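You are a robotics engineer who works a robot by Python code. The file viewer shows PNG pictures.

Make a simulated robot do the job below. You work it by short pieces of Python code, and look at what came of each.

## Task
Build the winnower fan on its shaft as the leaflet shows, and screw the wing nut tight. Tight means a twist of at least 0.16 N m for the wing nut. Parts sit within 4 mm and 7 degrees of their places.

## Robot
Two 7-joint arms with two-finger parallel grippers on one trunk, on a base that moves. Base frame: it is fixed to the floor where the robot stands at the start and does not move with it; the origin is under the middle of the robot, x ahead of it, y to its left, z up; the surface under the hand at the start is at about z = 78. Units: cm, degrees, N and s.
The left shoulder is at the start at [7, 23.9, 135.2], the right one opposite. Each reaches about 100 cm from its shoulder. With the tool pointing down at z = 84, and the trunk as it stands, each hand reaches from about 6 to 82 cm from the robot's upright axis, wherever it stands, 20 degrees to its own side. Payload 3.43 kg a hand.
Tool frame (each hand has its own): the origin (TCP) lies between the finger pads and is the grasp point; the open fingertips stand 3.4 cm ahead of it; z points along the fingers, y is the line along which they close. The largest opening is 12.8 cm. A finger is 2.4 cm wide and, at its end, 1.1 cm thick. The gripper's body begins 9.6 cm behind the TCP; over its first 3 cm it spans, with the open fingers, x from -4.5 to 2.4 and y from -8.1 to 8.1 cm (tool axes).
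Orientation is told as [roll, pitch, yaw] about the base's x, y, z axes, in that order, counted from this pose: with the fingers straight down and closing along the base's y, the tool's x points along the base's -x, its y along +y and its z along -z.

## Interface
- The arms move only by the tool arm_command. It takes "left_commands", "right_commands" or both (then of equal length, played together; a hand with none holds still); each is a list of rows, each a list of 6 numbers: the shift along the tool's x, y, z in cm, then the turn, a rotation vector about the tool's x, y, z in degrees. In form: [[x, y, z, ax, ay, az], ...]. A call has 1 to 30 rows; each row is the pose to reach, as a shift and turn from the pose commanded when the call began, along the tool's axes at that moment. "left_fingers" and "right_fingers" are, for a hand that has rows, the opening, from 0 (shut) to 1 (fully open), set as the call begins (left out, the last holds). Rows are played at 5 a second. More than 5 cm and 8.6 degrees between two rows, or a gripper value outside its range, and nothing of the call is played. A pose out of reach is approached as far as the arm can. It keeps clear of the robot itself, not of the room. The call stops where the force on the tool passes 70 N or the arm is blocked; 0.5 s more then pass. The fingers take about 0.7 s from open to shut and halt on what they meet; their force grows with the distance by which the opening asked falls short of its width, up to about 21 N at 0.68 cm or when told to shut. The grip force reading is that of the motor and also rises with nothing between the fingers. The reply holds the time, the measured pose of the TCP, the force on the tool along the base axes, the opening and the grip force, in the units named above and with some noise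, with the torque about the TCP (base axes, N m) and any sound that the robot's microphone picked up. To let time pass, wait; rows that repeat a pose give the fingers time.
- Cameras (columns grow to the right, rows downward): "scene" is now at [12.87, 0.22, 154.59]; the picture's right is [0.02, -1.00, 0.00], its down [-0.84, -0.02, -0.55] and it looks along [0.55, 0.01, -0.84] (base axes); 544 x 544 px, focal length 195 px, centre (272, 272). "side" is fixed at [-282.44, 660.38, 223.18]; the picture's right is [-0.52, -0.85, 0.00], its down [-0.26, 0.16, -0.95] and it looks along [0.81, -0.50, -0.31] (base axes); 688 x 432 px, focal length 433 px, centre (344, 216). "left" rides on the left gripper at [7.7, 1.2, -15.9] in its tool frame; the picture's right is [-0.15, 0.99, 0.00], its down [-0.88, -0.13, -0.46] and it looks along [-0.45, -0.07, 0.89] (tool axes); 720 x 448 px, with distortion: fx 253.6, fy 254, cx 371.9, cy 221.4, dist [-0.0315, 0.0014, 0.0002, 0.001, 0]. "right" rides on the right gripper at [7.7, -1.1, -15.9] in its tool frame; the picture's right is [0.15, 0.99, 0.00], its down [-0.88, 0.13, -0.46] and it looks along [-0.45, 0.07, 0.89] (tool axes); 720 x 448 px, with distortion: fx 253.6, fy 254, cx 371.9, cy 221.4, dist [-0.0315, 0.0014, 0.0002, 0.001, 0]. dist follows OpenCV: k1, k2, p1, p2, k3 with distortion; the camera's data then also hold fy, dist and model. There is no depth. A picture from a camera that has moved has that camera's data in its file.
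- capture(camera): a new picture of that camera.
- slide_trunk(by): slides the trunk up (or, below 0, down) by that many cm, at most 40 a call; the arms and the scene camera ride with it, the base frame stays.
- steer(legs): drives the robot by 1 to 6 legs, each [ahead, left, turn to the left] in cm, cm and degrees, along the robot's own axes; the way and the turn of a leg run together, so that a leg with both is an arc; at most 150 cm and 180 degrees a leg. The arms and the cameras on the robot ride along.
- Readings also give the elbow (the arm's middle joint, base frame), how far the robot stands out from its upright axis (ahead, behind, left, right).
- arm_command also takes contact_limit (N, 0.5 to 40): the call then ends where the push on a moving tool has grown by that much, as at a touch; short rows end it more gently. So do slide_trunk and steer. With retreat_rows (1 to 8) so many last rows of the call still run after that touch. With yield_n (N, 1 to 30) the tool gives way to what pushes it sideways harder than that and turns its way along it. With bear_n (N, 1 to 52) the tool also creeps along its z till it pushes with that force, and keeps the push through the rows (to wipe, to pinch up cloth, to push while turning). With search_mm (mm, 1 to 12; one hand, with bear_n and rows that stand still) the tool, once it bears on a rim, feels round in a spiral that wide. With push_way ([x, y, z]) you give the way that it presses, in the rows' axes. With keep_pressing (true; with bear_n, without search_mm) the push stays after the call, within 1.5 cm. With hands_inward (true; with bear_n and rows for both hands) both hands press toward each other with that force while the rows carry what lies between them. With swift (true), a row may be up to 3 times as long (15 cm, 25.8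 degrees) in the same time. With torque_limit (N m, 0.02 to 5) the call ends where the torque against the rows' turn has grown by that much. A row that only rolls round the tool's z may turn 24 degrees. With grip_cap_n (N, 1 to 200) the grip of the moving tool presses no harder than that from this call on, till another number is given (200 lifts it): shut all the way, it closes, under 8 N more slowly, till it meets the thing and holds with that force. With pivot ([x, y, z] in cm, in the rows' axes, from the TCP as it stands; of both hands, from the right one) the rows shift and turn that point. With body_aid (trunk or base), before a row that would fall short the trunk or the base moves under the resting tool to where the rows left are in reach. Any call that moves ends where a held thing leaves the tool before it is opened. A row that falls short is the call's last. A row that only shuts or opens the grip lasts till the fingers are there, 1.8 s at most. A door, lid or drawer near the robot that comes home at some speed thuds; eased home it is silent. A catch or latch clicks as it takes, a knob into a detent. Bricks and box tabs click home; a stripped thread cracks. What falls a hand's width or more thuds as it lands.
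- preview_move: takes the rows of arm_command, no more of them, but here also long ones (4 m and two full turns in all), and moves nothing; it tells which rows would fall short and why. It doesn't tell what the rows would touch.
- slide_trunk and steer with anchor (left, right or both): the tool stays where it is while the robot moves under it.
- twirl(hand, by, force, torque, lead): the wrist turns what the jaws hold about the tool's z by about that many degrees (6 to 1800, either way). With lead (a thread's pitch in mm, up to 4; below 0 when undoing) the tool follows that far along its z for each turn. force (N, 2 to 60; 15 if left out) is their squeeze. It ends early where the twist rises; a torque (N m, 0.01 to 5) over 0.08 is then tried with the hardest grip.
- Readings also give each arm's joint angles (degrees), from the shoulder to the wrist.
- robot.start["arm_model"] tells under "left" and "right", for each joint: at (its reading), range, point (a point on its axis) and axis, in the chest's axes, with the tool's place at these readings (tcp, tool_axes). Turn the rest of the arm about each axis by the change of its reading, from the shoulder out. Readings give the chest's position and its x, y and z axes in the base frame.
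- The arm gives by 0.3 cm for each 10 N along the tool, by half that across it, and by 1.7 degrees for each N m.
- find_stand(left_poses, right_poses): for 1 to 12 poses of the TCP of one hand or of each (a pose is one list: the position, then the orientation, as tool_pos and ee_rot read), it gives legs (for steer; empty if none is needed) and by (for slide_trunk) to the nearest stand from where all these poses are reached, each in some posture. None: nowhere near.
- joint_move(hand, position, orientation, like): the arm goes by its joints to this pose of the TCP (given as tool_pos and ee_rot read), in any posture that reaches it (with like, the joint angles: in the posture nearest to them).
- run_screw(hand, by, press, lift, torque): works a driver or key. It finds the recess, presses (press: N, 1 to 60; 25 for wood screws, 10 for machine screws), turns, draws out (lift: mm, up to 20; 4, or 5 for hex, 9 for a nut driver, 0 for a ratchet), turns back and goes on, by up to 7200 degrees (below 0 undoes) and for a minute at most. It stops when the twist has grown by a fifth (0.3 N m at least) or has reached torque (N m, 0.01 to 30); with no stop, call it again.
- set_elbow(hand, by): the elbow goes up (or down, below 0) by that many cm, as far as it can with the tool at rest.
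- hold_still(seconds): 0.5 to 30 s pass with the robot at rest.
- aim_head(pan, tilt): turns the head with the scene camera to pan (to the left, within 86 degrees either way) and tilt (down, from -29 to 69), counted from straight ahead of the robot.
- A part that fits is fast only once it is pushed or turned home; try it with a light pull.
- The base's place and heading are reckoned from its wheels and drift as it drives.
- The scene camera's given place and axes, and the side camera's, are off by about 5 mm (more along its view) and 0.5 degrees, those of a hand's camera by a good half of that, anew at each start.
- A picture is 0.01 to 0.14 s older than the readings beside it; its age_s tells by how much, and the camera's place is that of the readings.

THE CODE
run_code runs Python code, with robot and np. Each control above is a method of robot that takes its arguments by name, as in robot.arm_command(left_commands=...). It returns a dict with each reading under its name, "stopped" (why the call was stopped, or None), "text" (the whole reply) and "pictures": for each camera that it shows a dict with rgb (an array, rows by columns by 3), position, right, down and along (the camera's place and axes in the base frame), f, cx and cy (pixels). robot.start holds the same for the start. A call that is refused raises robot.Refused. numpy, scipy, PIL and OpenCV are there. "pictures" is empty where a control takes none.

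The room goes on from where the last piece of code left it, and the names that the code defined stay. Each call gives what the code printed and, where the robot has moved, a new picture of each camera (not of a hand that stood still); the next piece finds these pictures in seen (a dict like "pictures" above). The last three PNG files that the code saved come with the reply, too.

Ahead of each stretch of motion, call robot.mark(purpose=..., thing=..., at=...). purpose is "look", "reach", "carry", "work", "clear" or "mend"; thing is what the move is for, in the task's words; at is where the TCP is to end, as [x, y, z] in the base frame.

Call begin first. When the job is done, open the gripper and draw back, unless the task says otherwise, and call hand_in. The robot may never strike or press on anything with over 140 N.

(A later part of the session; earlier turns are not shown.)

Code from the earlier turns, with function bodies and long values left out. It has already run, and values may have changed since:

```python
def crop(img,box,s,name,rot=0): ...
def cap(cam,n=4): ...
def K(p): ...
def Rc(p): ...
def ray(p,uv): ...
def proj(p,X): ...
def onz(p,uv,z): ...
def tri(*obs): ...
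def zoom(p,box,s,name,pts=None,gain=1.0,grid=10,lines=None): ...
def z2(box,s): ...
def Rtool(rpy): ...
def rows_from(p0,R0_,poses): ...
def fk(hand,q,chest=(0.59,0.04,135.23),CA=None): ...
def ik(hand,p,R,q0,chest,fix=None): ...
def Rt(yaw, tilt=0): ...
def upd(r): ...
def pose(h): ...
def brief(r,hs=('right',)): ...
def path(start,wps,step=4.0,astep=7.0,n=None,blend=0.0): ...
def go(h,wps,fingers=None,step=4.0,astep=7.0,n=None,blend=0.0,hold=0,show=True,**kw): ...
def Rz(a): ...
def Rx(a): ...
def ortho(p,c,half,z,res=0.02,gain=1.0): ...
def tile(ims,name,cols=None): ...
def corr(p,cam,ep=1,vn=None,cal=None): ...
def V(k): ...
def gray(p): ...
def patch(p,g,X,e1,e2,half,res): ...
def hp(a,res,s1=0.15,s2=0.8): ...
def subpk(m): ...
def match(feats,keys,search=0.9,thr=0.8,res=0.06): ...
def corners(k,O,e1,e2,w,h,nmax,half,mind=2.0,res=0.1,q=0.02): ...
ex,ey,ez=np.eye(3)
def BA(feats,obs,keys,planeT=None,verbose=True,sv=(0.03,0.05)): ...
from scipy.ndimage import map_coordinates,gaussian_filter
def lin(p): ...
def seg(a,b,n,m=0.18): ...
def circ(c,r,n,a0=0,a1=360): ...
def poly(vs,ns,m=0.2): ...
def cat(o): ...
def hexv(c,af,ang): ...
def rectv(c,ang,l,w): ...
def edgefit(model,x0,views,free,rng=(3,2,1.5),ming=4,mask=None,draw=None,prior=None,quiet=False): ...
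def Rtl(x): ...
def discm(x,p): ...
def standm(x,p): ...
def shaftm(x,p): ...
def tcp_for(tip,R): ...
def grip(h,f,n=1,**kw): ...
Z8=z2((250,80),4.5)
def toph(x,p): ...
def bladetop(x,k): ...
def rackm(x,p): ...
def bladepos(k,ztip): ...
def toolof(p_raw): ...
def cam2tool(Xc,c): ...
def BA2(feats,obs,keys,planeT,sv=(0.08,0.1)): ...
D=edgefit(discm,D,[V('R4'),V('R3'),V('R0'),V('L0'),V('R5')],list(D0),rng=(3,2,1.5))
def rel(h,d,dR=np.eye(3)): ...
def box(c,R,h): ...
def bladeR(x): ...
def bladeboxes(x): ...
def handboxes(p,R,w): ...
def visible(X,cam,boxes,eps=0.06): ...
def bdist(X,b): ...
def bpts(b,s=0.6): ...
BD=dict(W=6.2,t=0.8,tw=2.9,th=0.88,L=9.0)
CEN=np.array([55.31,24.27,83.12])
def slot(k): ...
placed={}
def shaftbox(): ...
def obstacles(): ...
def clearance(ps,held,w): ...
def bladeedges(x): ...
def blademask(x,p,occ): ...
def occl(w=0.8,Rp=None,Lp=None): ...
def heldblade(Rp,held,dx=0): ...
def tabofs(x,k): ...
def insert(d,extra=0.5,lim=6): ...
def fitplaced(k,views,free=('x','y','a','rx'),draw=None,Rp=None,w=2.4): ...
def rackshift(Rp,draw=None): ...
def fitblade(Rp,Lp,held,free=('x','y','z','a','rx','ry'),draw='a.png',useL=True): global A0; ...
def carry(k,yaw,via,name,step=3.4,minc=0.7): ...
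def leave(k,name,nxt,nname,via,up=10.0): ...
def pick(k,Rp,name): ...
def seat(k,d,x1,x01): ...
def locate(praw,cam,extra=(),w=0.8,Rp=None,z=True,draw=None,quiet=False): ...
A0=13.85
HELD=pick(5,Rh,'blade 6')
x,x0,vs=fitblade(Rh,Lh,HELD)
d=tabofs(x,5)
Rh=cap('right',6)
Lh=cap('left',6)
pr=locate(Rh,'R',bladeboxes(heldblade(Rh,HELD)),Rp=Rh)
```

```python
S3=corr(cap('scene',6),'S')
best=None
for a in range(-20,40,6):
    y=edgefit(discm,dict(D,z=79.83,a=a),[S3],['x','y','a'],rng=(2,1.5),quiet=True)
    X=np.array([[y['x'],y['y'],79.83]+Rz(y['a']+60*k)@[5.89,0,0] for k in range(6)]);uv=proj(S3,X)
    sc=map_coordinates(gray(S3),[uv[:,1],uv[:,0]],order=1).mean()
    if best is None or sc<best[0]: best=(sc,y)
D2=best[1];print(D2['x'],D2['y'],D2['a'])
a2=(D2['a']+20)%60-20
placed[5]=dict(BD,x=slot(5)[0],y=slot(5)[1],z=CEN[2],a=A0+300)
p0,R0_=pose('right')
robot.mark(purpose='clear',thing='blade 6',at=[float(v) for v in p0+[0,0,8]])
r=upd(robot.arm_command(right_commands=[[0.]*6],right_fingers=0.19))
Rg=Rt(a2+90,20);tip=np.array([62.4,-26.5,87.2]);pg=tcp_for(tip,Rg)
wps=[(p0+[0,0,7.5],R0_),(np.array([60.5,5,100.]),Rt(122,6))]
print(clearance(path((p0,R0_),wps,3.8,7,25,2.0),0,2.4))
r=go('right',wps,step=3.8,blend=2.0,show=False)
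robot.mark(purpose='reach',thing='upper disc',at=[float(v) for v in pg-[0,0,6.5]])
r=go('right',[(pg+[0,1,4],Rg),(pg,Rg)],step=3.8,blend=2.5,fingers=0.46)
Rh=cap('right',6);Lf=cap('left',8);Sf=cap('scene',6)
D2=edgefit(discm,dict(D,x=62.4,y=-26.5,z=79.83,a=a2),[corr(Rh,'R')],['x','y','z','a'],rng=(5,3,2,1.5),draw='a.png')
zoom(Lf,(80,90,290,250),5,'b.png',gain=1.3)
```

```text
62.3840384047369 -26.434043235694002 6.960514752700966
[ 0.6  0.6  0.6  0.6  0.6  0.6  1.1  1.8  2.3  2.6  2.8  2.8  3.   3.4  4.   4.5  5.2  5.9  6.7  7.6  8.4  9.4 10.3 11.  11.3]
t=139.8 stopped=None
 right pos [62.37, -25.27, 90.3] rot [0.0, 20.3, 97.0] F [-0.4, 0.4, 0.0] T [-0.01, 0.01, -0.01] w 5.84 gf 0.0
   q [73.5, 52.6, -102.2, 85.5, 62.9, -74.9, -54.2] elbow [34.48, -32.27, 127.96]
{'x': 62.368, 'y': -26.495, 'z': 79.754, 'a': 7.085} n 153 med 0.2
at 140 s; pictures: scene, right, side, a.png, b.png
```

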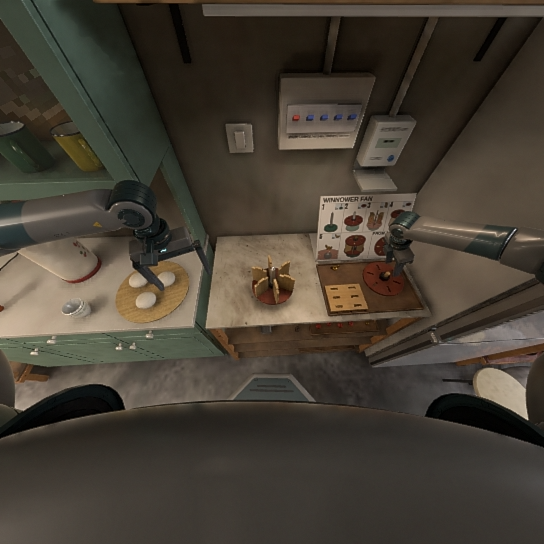

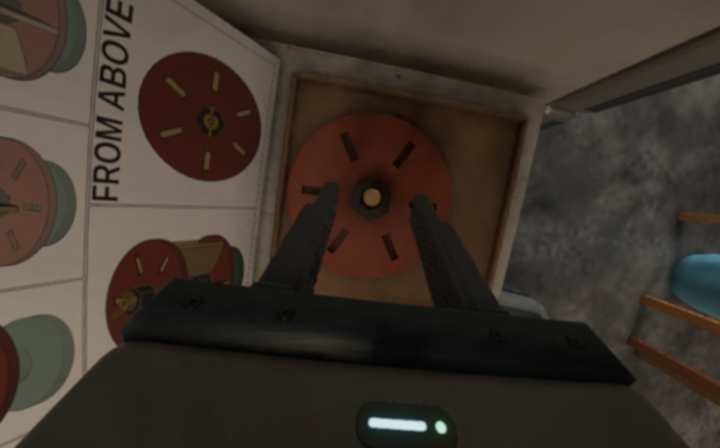

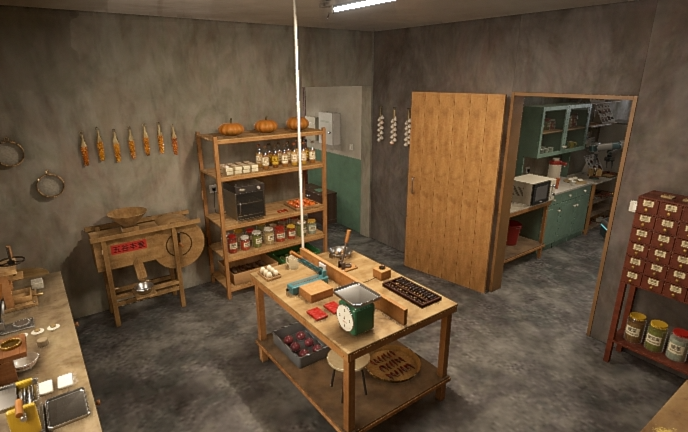

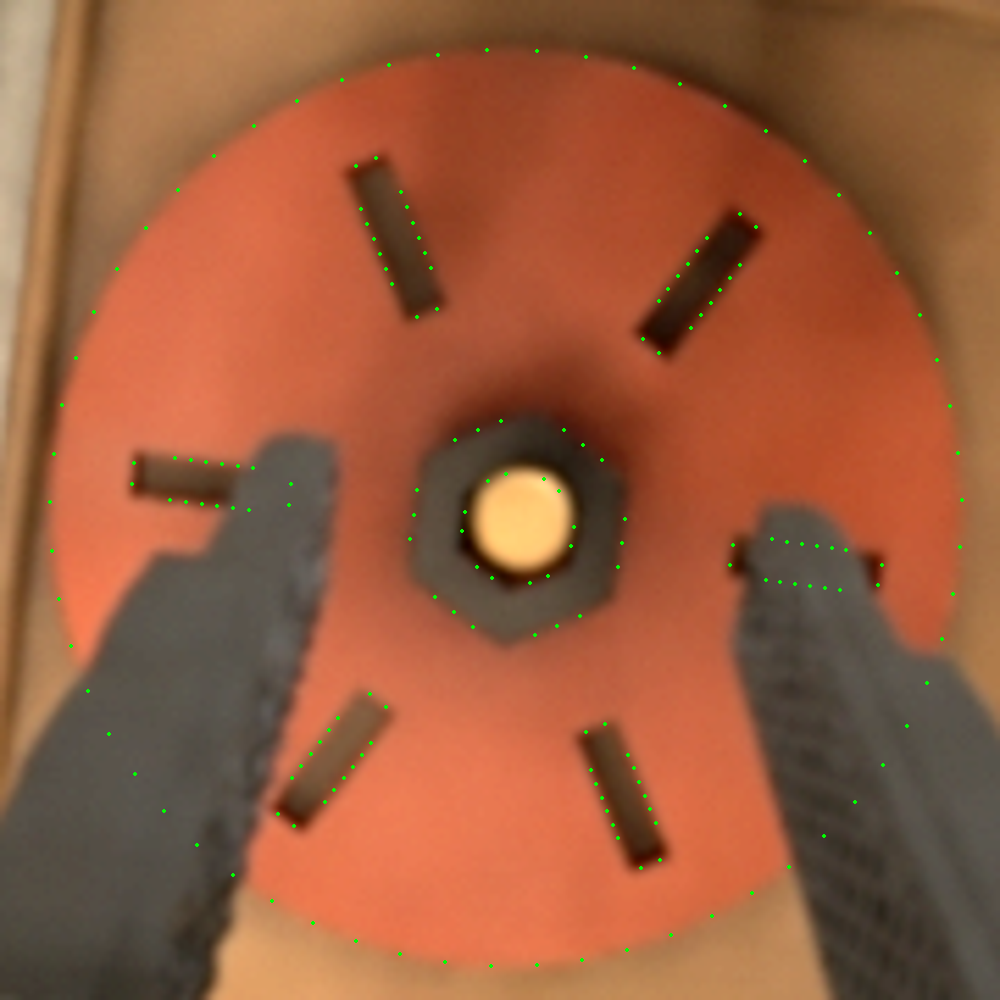

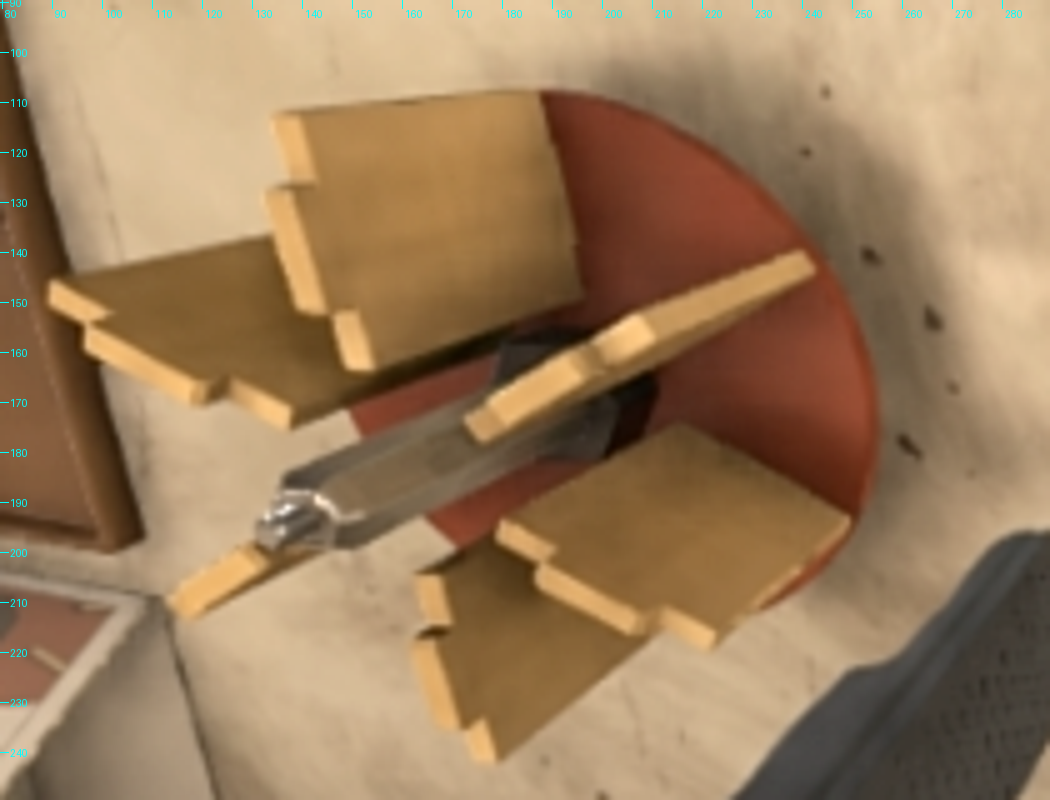

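```python
pl=locate(Lf,'L',z=False);A0=pl['a']
for k in range(6):
    placed[k].update(x=slot(k)[0],y=slot(k)[1],a=A0+60*k)
def topsm(x,p):
    o=[]
    for k in range(6):
        a=A0+60*k;b=dict(tw=2.88,t=0.8,W=6.17,th=0.88,z=CEN[2]+9.86,a=a-90)
        c=slot(k)+Rz(a)@[x['r%d'%k],x['t%d'%k],0];b['x0']=c[0];b['y0']=c[1];o.append(bladetop(b,0))
    return cat(o)
T0={c+str(k):0. for k in range(6) for c in 'rt'}
TP=edgefit(topsm,T0,[pl],list(T0),rng=(2,1.5,1.25),mask=lambda q,X,uv:visible(X,q['position'],[shaftbox()],-0.1),draw='b.png')
yaw=D2['a']+90;Rg=Rt(yaw,20);lean=Rz(yaw)@ex
tip=np.array([D2['x'],D2['y'],D2['z']+0.95])-0.3*lean;pg=tcp_for(tip,Rg)
pt,Rr=toolof(Rh);p0,R0_=pose('right');d=pg-pt;print(d,pg)
robot.mark(purpose='reach',thing='upper disc',at=[float(v) for v in pg])
r=go('right',[(p0+d*[1,1,0.5],Rg),(p0+d,Rg)],step=1.8,blend=1.0,contact_limit=6)
Rg1=cap('right',4)
zoom(Rg1,(300,140,450,270),7,'a.png',gain=2.5)
```

```text
{'x': 55.277, 'y': 24.442, 'a': 12.706} n 111 med 0.18
{'r0': -0.049, 't0': -0.033, 'r1': -0.039, 't1': 0.047, 'r2': 0.007, 't2': -0.047, 'r3': 0.1, 't3': 0.017, 'r4': -0.098, 't4': -0.015, 'r5': 0.052, 't5': -0.063} n 142 med 0.14
[ 0.08 -0.33 -6.41] [ 62.26 -25.64  83.9 ]
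t=142.8 stopped=None
 right pos [62.34, -25.69, 83.76] rot [0.0, 19.6, 96.8] F [0.4, -0.8, 0.8] T [-0.05, 0.0, 0.02] w 5.84 gf 0.1
   q [68.3, 48.9, -103.6, 77.3, 62.1, -67.8, -55.1] elbow [35.7, -30.52, 124.47]
at 143 s; pictures: scene, right, side, b.png, a.png
```

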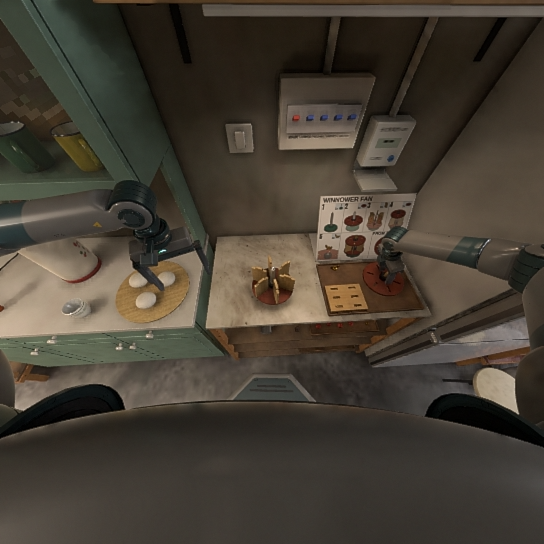

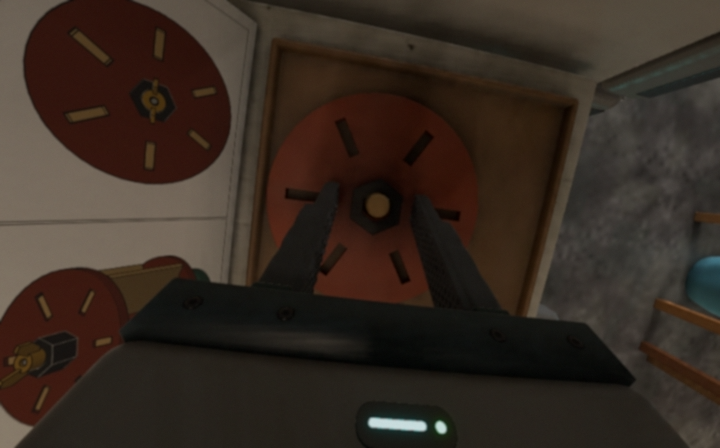

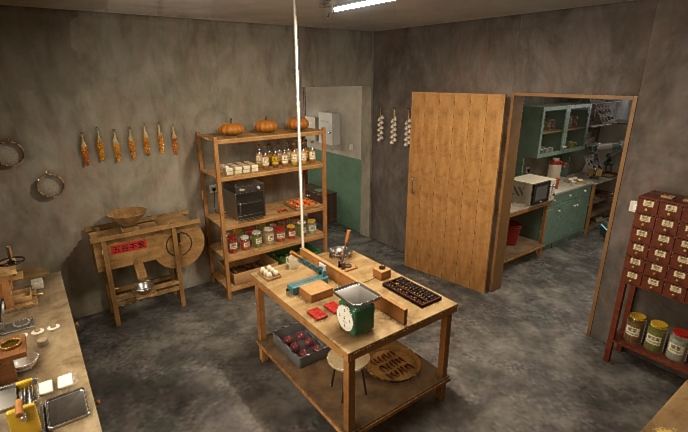

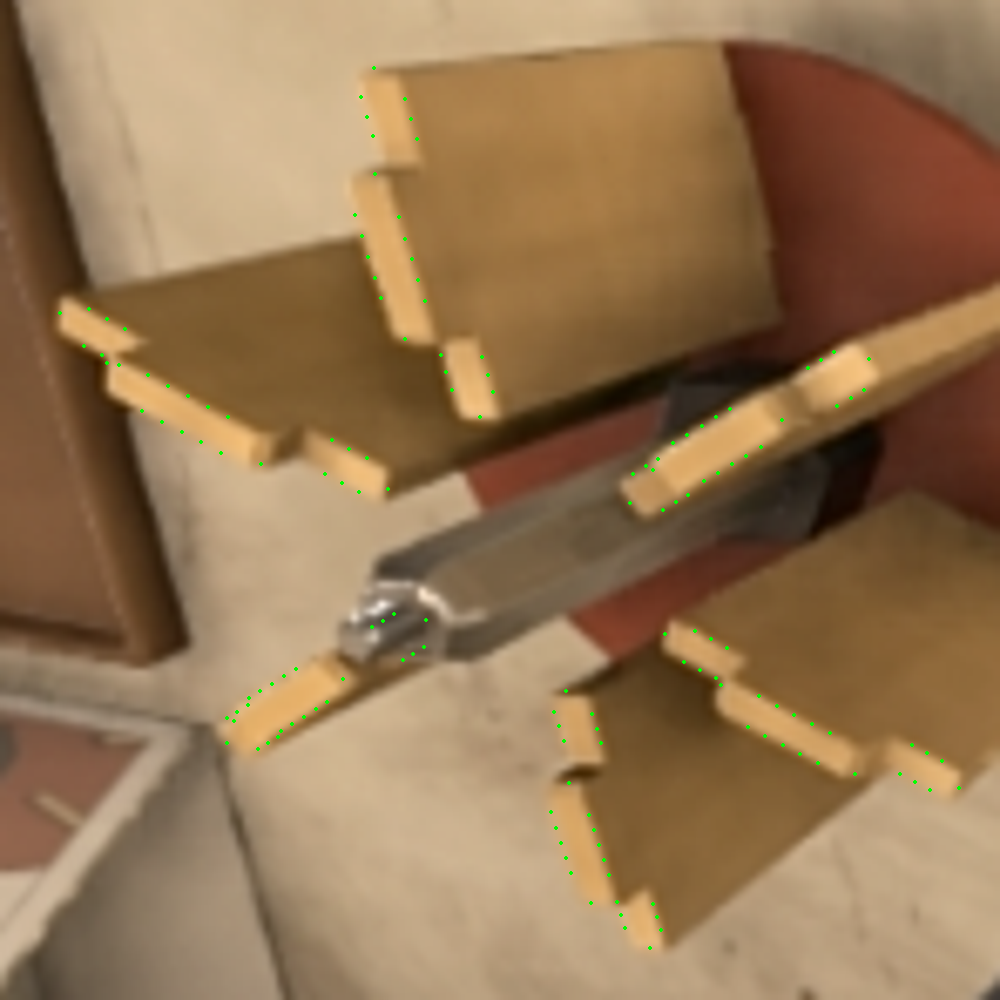

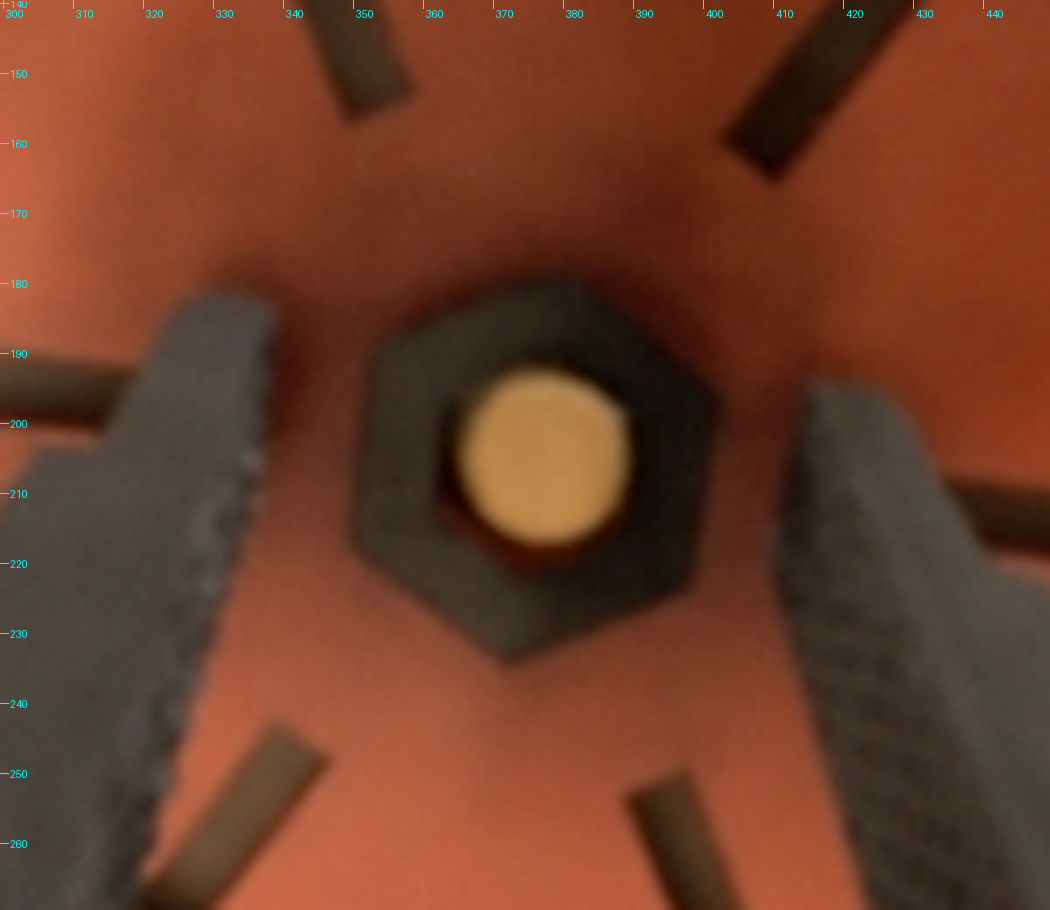

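```python
r=grip('right',0.0);assert 3.5<r['right_grip_width']<4.0
Rg2=cap('right',6)
Dg=edgefit(discm,D2,[corr(Rg2,'R')],['x','y','z','a'],rng=(4,3,2,1.5))
pt,Rr=toolof(Rg2);hubT=Rr.T@(np.array([Dg['x'],Dg['y'],Dg['z']])-pt);print('disc centre in tool',hubT)
p0,R0_=pose('right')
Rp=Rz(12.6-Dg['a'])@R0_
ph=np.array([CEN[0],CEN[1],96.7])-Rp@hubT
robot.mark(purpose='carry',thing='upper disc',at=[float(v) for v in ph-[0,0,3.7]])
r=go('right',[(p0+[0.08,-0.2,2],R0_),(p0+[0.08,-0.2,6.5],R0_)],step=1.2,contact_limit=12)
assert r['stopped'] is None
p0,_=pose('right')
wps=[(p0+[0,0.5,3],R0_),(np.array([58.5,2,102.5]),Rp),(ph+[0.3,-4,3.2],Rp),(ph+[0,0,2.8],Rp)]
r=go('right',wps,step=3.5,blend=2.5)
Rh=cap('right',8);Lh=cap('left',8)
zoom(Rh,(250,80,490,310),4.5,'a.png',gain=1.8)
```

```text
t=143.8 stopped=None
 right pos [62.33, -25.67, 83.75] rot [0.1, 19.6, 96.8] F [-1.4, 0.9, 0.7] T [0.13, -0.22, 0.1] w 3.77 gf 21.0
   q [68.2, 48.9, -103.5, 77.2, 62.1, -67.9, -55.2] elbow [35.71, -30.42, 124.19]
{'x': 62.352, 'y': -26.44, 'z': 79.705, 'a': 6.998} n 138 med 0.25
disc centre in tool [-0.59  0.04  4.14]
t=146.9 stopped=None
 right pos [62.39, -25.82, 90.42] rot [0.1, 19.6, 96.8] F [-1.1, -0.5, -2.0] T [0.01, 0.0, -0.01] w 3.77 gf 20.6
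   q [74.4, 52.8, -103.1, 84.4, 64.3, -74.0, -55.5] elbow [34.69, -32.51, 127.92]
t=151.8 stopped=None
 right pos [54.97, 25.1, 103.27] rot [-0.1, 19.9, 102.4] F [-0.5, 0.5, -2.6] T [0.03, -0.01, 0.0] w 3.77 gf 21.1
   q [83.6, 4.8, -98.6, 94.3, 78.5, -100.8, -11.7] elbow [49.99, -0.32, 131.23]
at 152 s; pictures: scene, right, side, a.png
```

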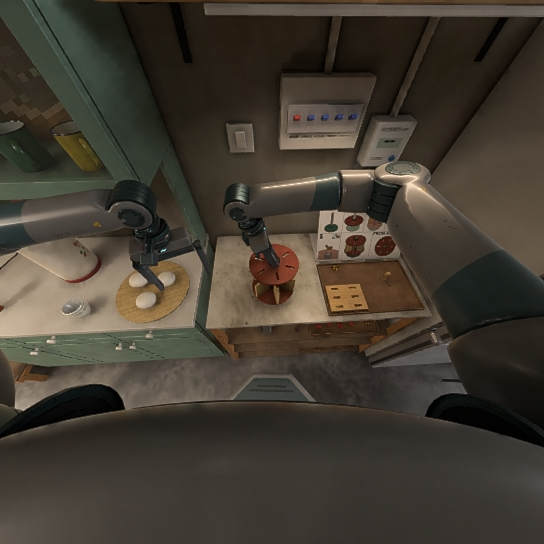

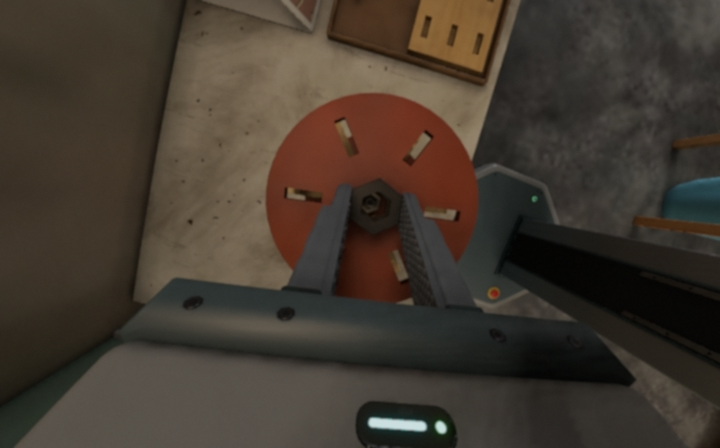

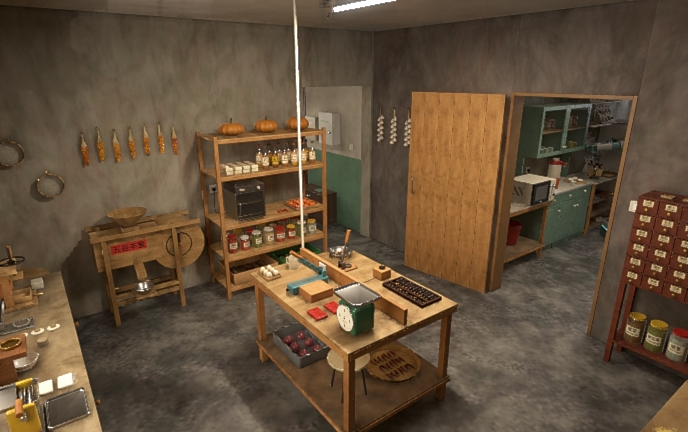

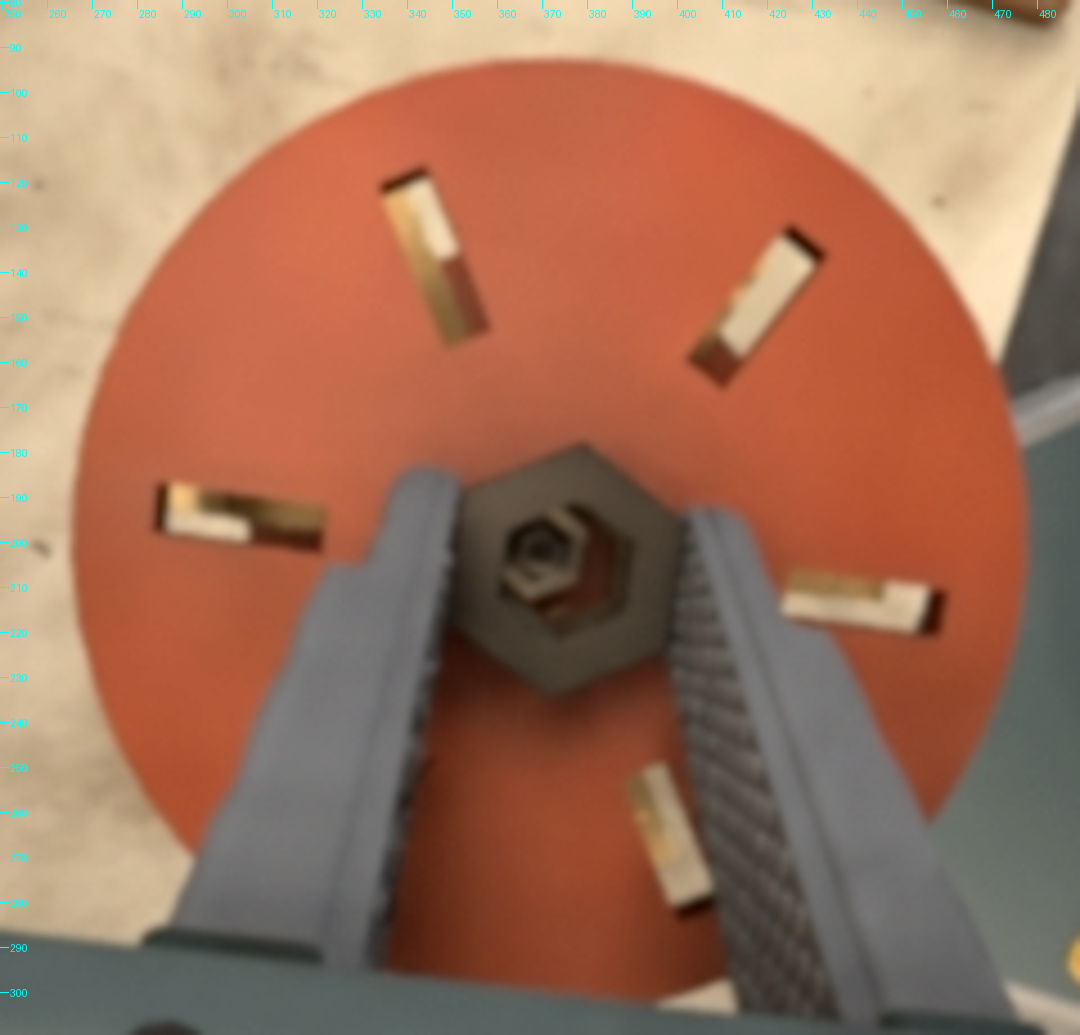

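```python
def topdisc(Rp,guess,draw=None,free=('x','y','z','a','rx','ry')):
    p=corr(Rp,'R');pt,Rr=toolof(Rp);c=pt+Rr@hubT;oc=handboxes(pt,Rr,3.8);oc=oc[:1]+oc[3:]
    return edgefit(discm,dict(D,x=c[0],y=c[1],z=c[2],a=guess,l=3.06,w=0.88),[p],list(free),rng=(3,2,1.5),mask=lambda q,X,uv:visible(X,q['position'],oc,-0.05),draw=draw),p
Dt,p=topdisc(Rh,12.6)
tipw=onz(p,Z8(539,551),96.3)[0];print('stud',tipw)
d=np.array([tipw[0]-Dt['x'],tipw[1]-Dt['y'],96.55-Dt['z']]);print(d)
d+=[-0.25,0.17,0]
r=go('right',[rel('right',d*[1,1,0.5]),rel('right',d)],step=0.7,contact_limit=6)
Rh=cap('right',8);Lh=cap('left',8)
Dt,p=topdisc(Rh,12.6)
zoom(Rh,(250,80,490,310),4.5,'a.png',gain=1.8)
zoom(p,(350,180,402,232),18,'b.png',gain=2.5,lines=[proj(p,np.vstack([h,h[:1]])) for h in (hexv((Dt['x'],Dt['y'],Dt['z']+2.2),2.0,Dt['a']),hexv((Dt['x'],Dt['y'],95.05),1.45,Dt['a']))]+[proj(p,circ((Dt['x'],Dt['y'],96.3),0.36,13,0,390)[0])])
```

```text
{'x': 55.129, 'y': 24.22, 'z': 99.161, 'a': 12.844, 'rx': 0.425, 'ry': -0.173} n 109 med 0.15
stud [55.38 24.28 96.3 ]
[ 0.26  0.06 -2.61]
t=153.7 stopped=None
 right pos [54.9, 25.32, 100.83] rot [-0.1, 19.9, 102.5] F [-1.3, 0.0, -2.0] T [-0.02, -0.01, 0.01] w 3.77 gf 20.8
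   q [81.6, 4.2, -99.9, 92.8, 76.5, -99.4, -12.0] elbow [49.86, -0.49, 129.74]
{'x': 55.043, 'y': 24.478, 'z': 96.713, 'a': 12.596, 'rx': 0.263, 'ry': -0.211} n 112 med 0.18
at 154 s; pictures: scene, right, side, a.png, b.png
```

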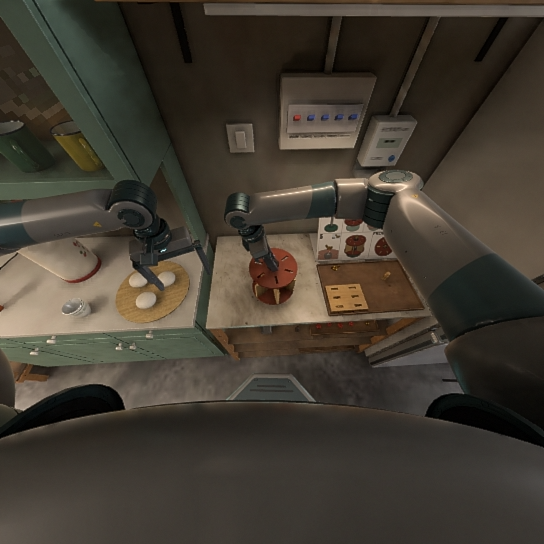

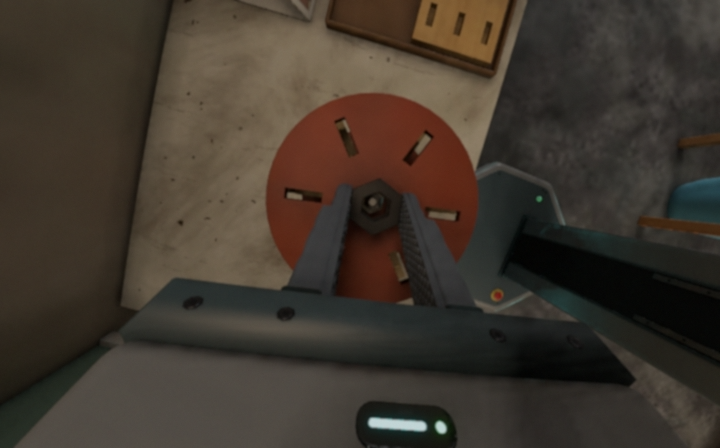

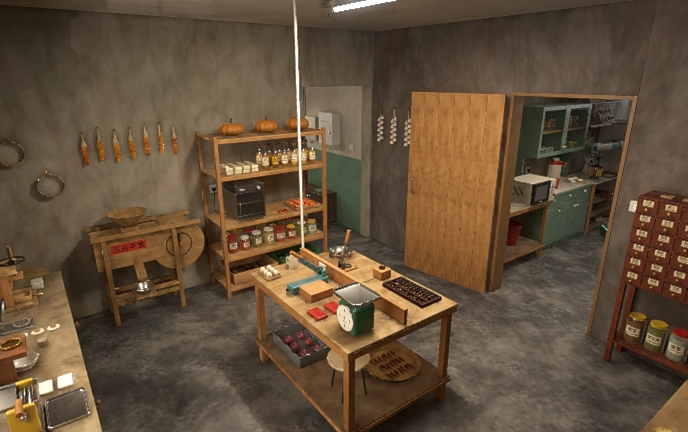

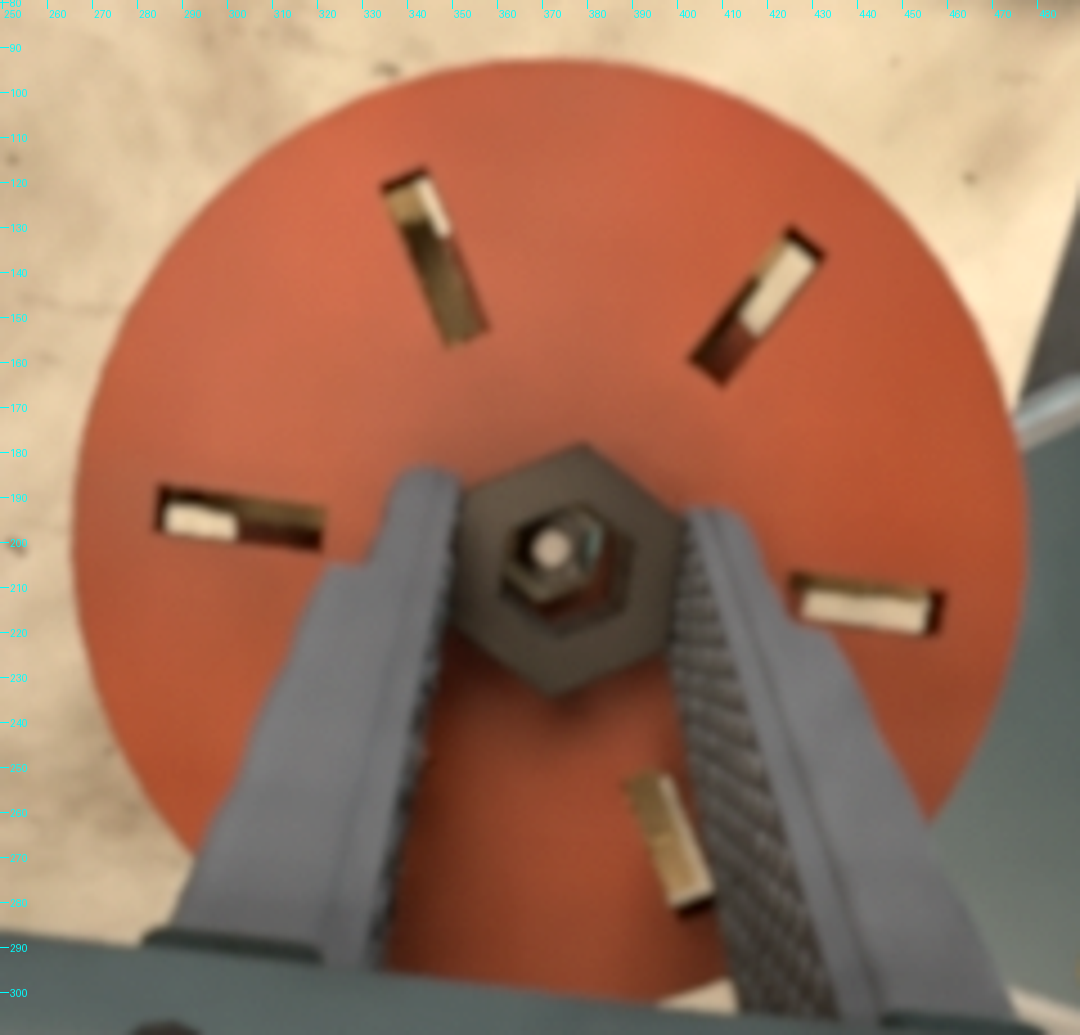

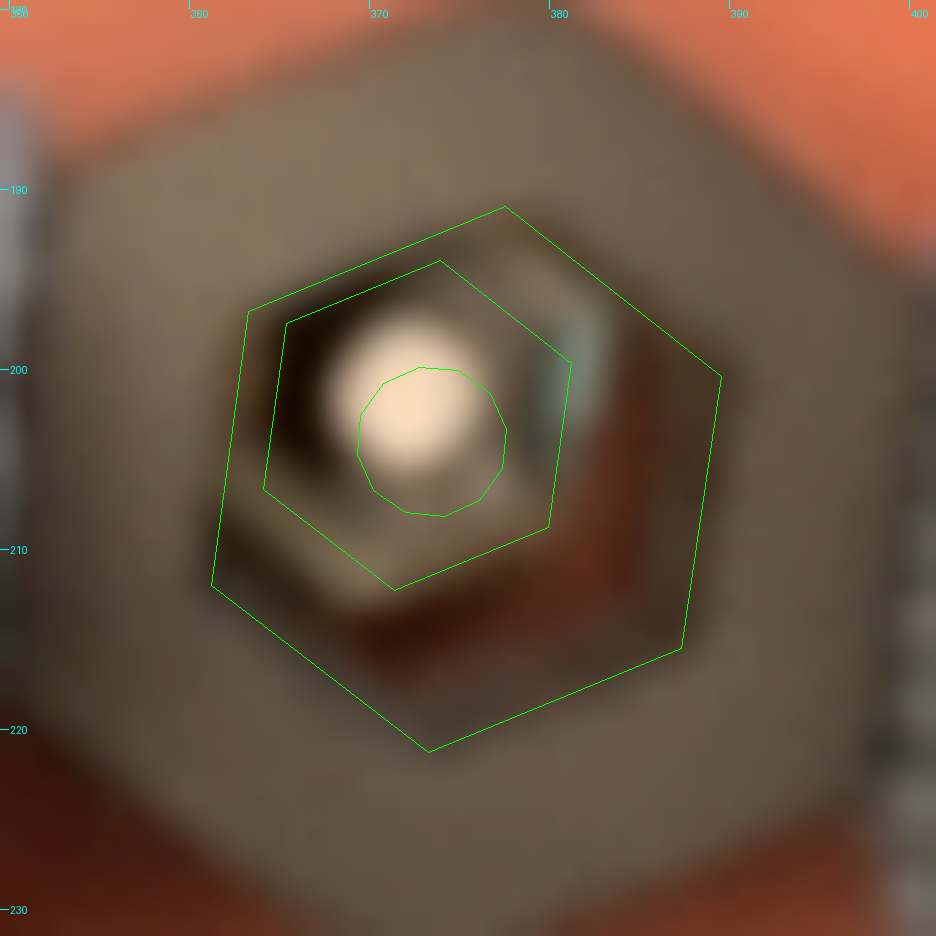

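```python
tipw=onz(p,z2((350,180),18)(408,394),96.3)[0];d=np.array([tipw[0]-Dt['x'],tipw[1]-Dt['y'],0]);print(tipw,d)
p0,R0_=pose('right');dz=Dt['z']-94.2
zs=[0.05,0.15,0.3]+list(np.arange(0.55,dz-0.1,0.3))+[dz];fr=[0.5,0.95]+[0.95]*len(zs)
r=upd(robot.arm_command(right_commands=rows_from(p0,R0_,[(p0+d*f-[0,0,z],R0_) for z,f in zip(zs,fr)]),contact_limit=7));brief(r)
Rh=cap('right',8);Lh=cap('left',8)
Dt,p=topdisc(Rh,12.6)
zoom(Rh,(270,100,480,300),5.2,'a.png',gain=2.0)
zoom(Lh,(60,90,290,260),5,'b.png',gain=1.4)
```

```text
[55.23 24.3  96.3 ] [ 0.19 -0.17  0.  ]
t=156.2 stopped=None
 right pos [55.03, 25.22, 98.2] rot [0.0, 20.1, 102.3] F [-0.2, -1.8, -1.8] T [-0.04, 0.02, -0.03] w 3.77 gf 20.7
   q [79.6, 4.0, -101.2, 91.0, 74.5, -97.9, -12.7] elbow [49.48, 0.31, 128.03]
{'x': 55.231, 'y': 24.286, 'z': 94.215, 'a': 12.545, 'rx': 0.288, 'ry': -0.268} n 115 med 0.18
at 156 s; pictures: scene, right, side, a.png, b.png
```

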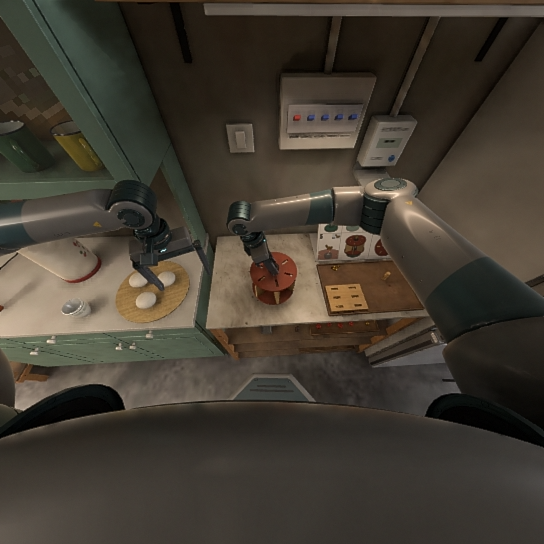

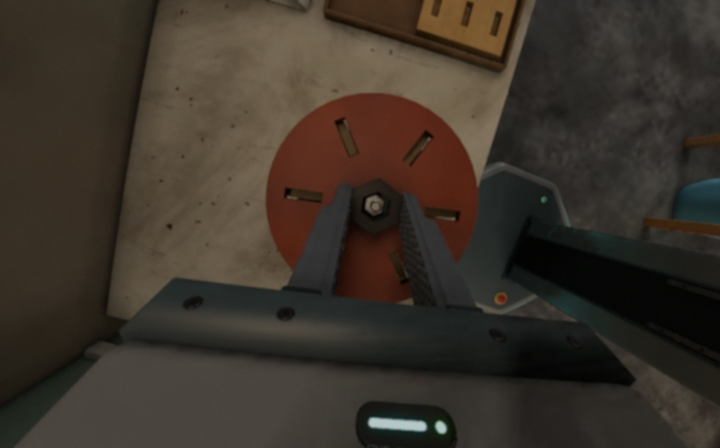

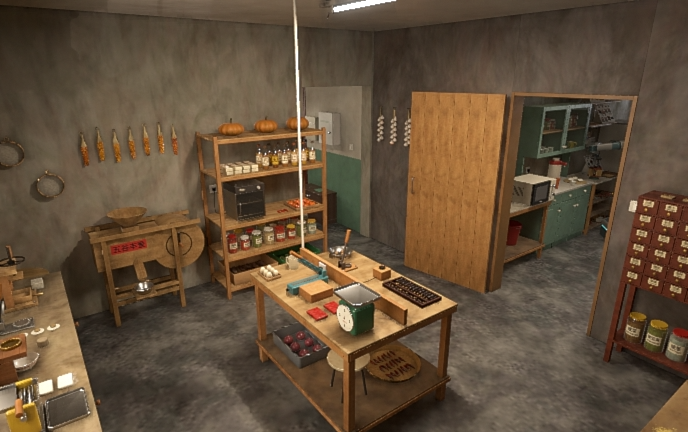

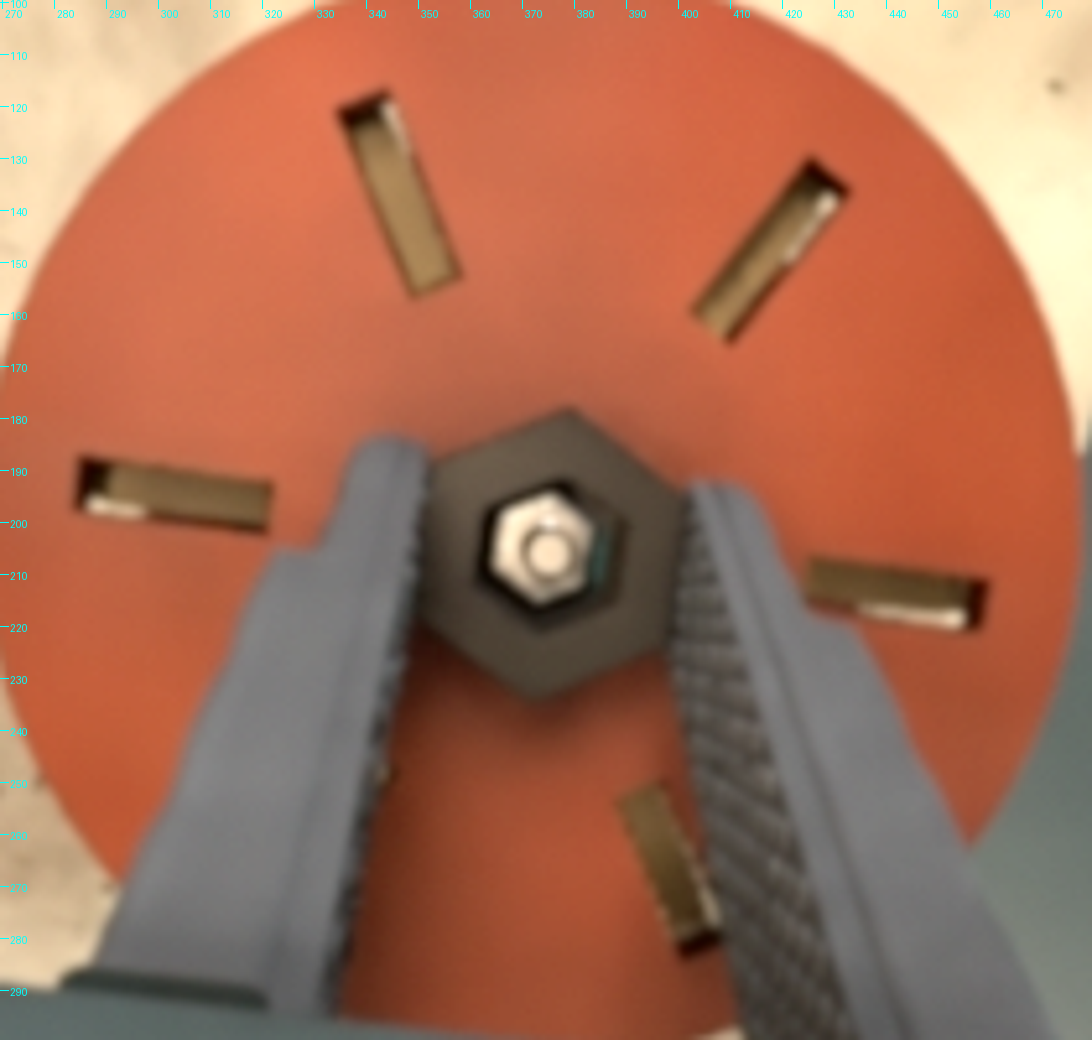

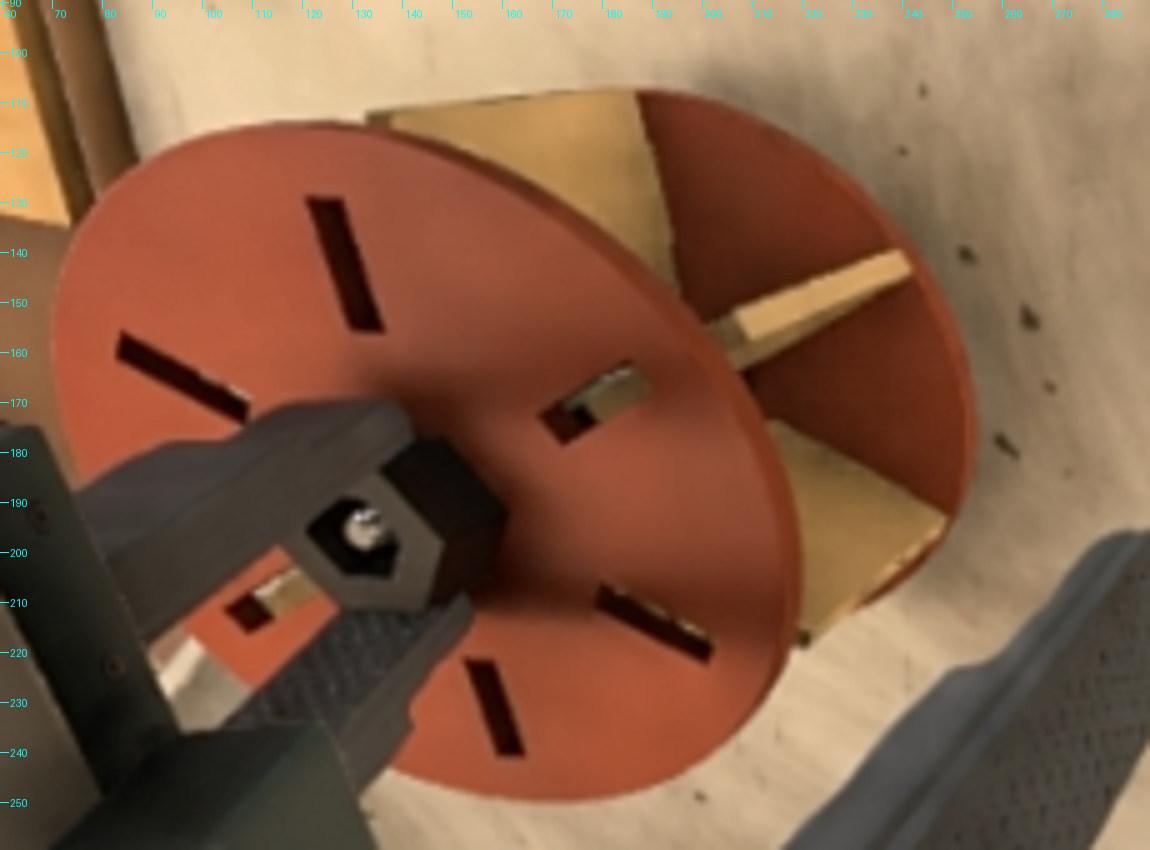

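```python
p0,R0_=pose('right');d=np.array([0.02,-0.07,0])
zs=[0.05,0.15]+list(np.arange(0.3,1.85,0.15));fr=[0.6,1]+[1]*len(zs)
r=upd(robot.arm_command(right_commands=rows_from(p0,R0_,[(p0+d*f-[0,0,z],R0_) for z,f in zip(zs,fr)]),contact_limit=9));brief(r)
print('down',p0[2]-r['right_tool_pos'][2])
Rh=cap('right',8);Lh=cap('left',8)
Dt,p=topdisc(Rh,12.6)
zoom(Rh,(270,100,480,300),5.2,'a.png',gain=2.0)
zoom(Lh,(60,90,290,260),5,'b.png',gain=1.4)
```

```text
t=159.3 stopped=stopped in row 13 (right hand): the force on the tool changed by as much as was asked; the commanded pose now lies on the row's line, as far along as the tool got
 right pos [55.14, 25.21, 97.13] rot [0.0, 19.9, 102.5] F [-0.3, 0.3, 0.0] T [0.01, 0.07, 0.01] w 3.77 gf 21.3
   q [78.8, 3.9, -102.3, 90.2, 73.7, -96.6, -13.0] elbow [48.98, 0.09, 127.66]
down 1.0700000000000074
{'x': 55.201, 'y': 24.246, 'z': 93.08, 'a': 13.012, 'rx': 0.401, 'ry': 0.119} n 89 med 0.11
at 159 s; pictures: scene, right, side, a.png, b.png
```

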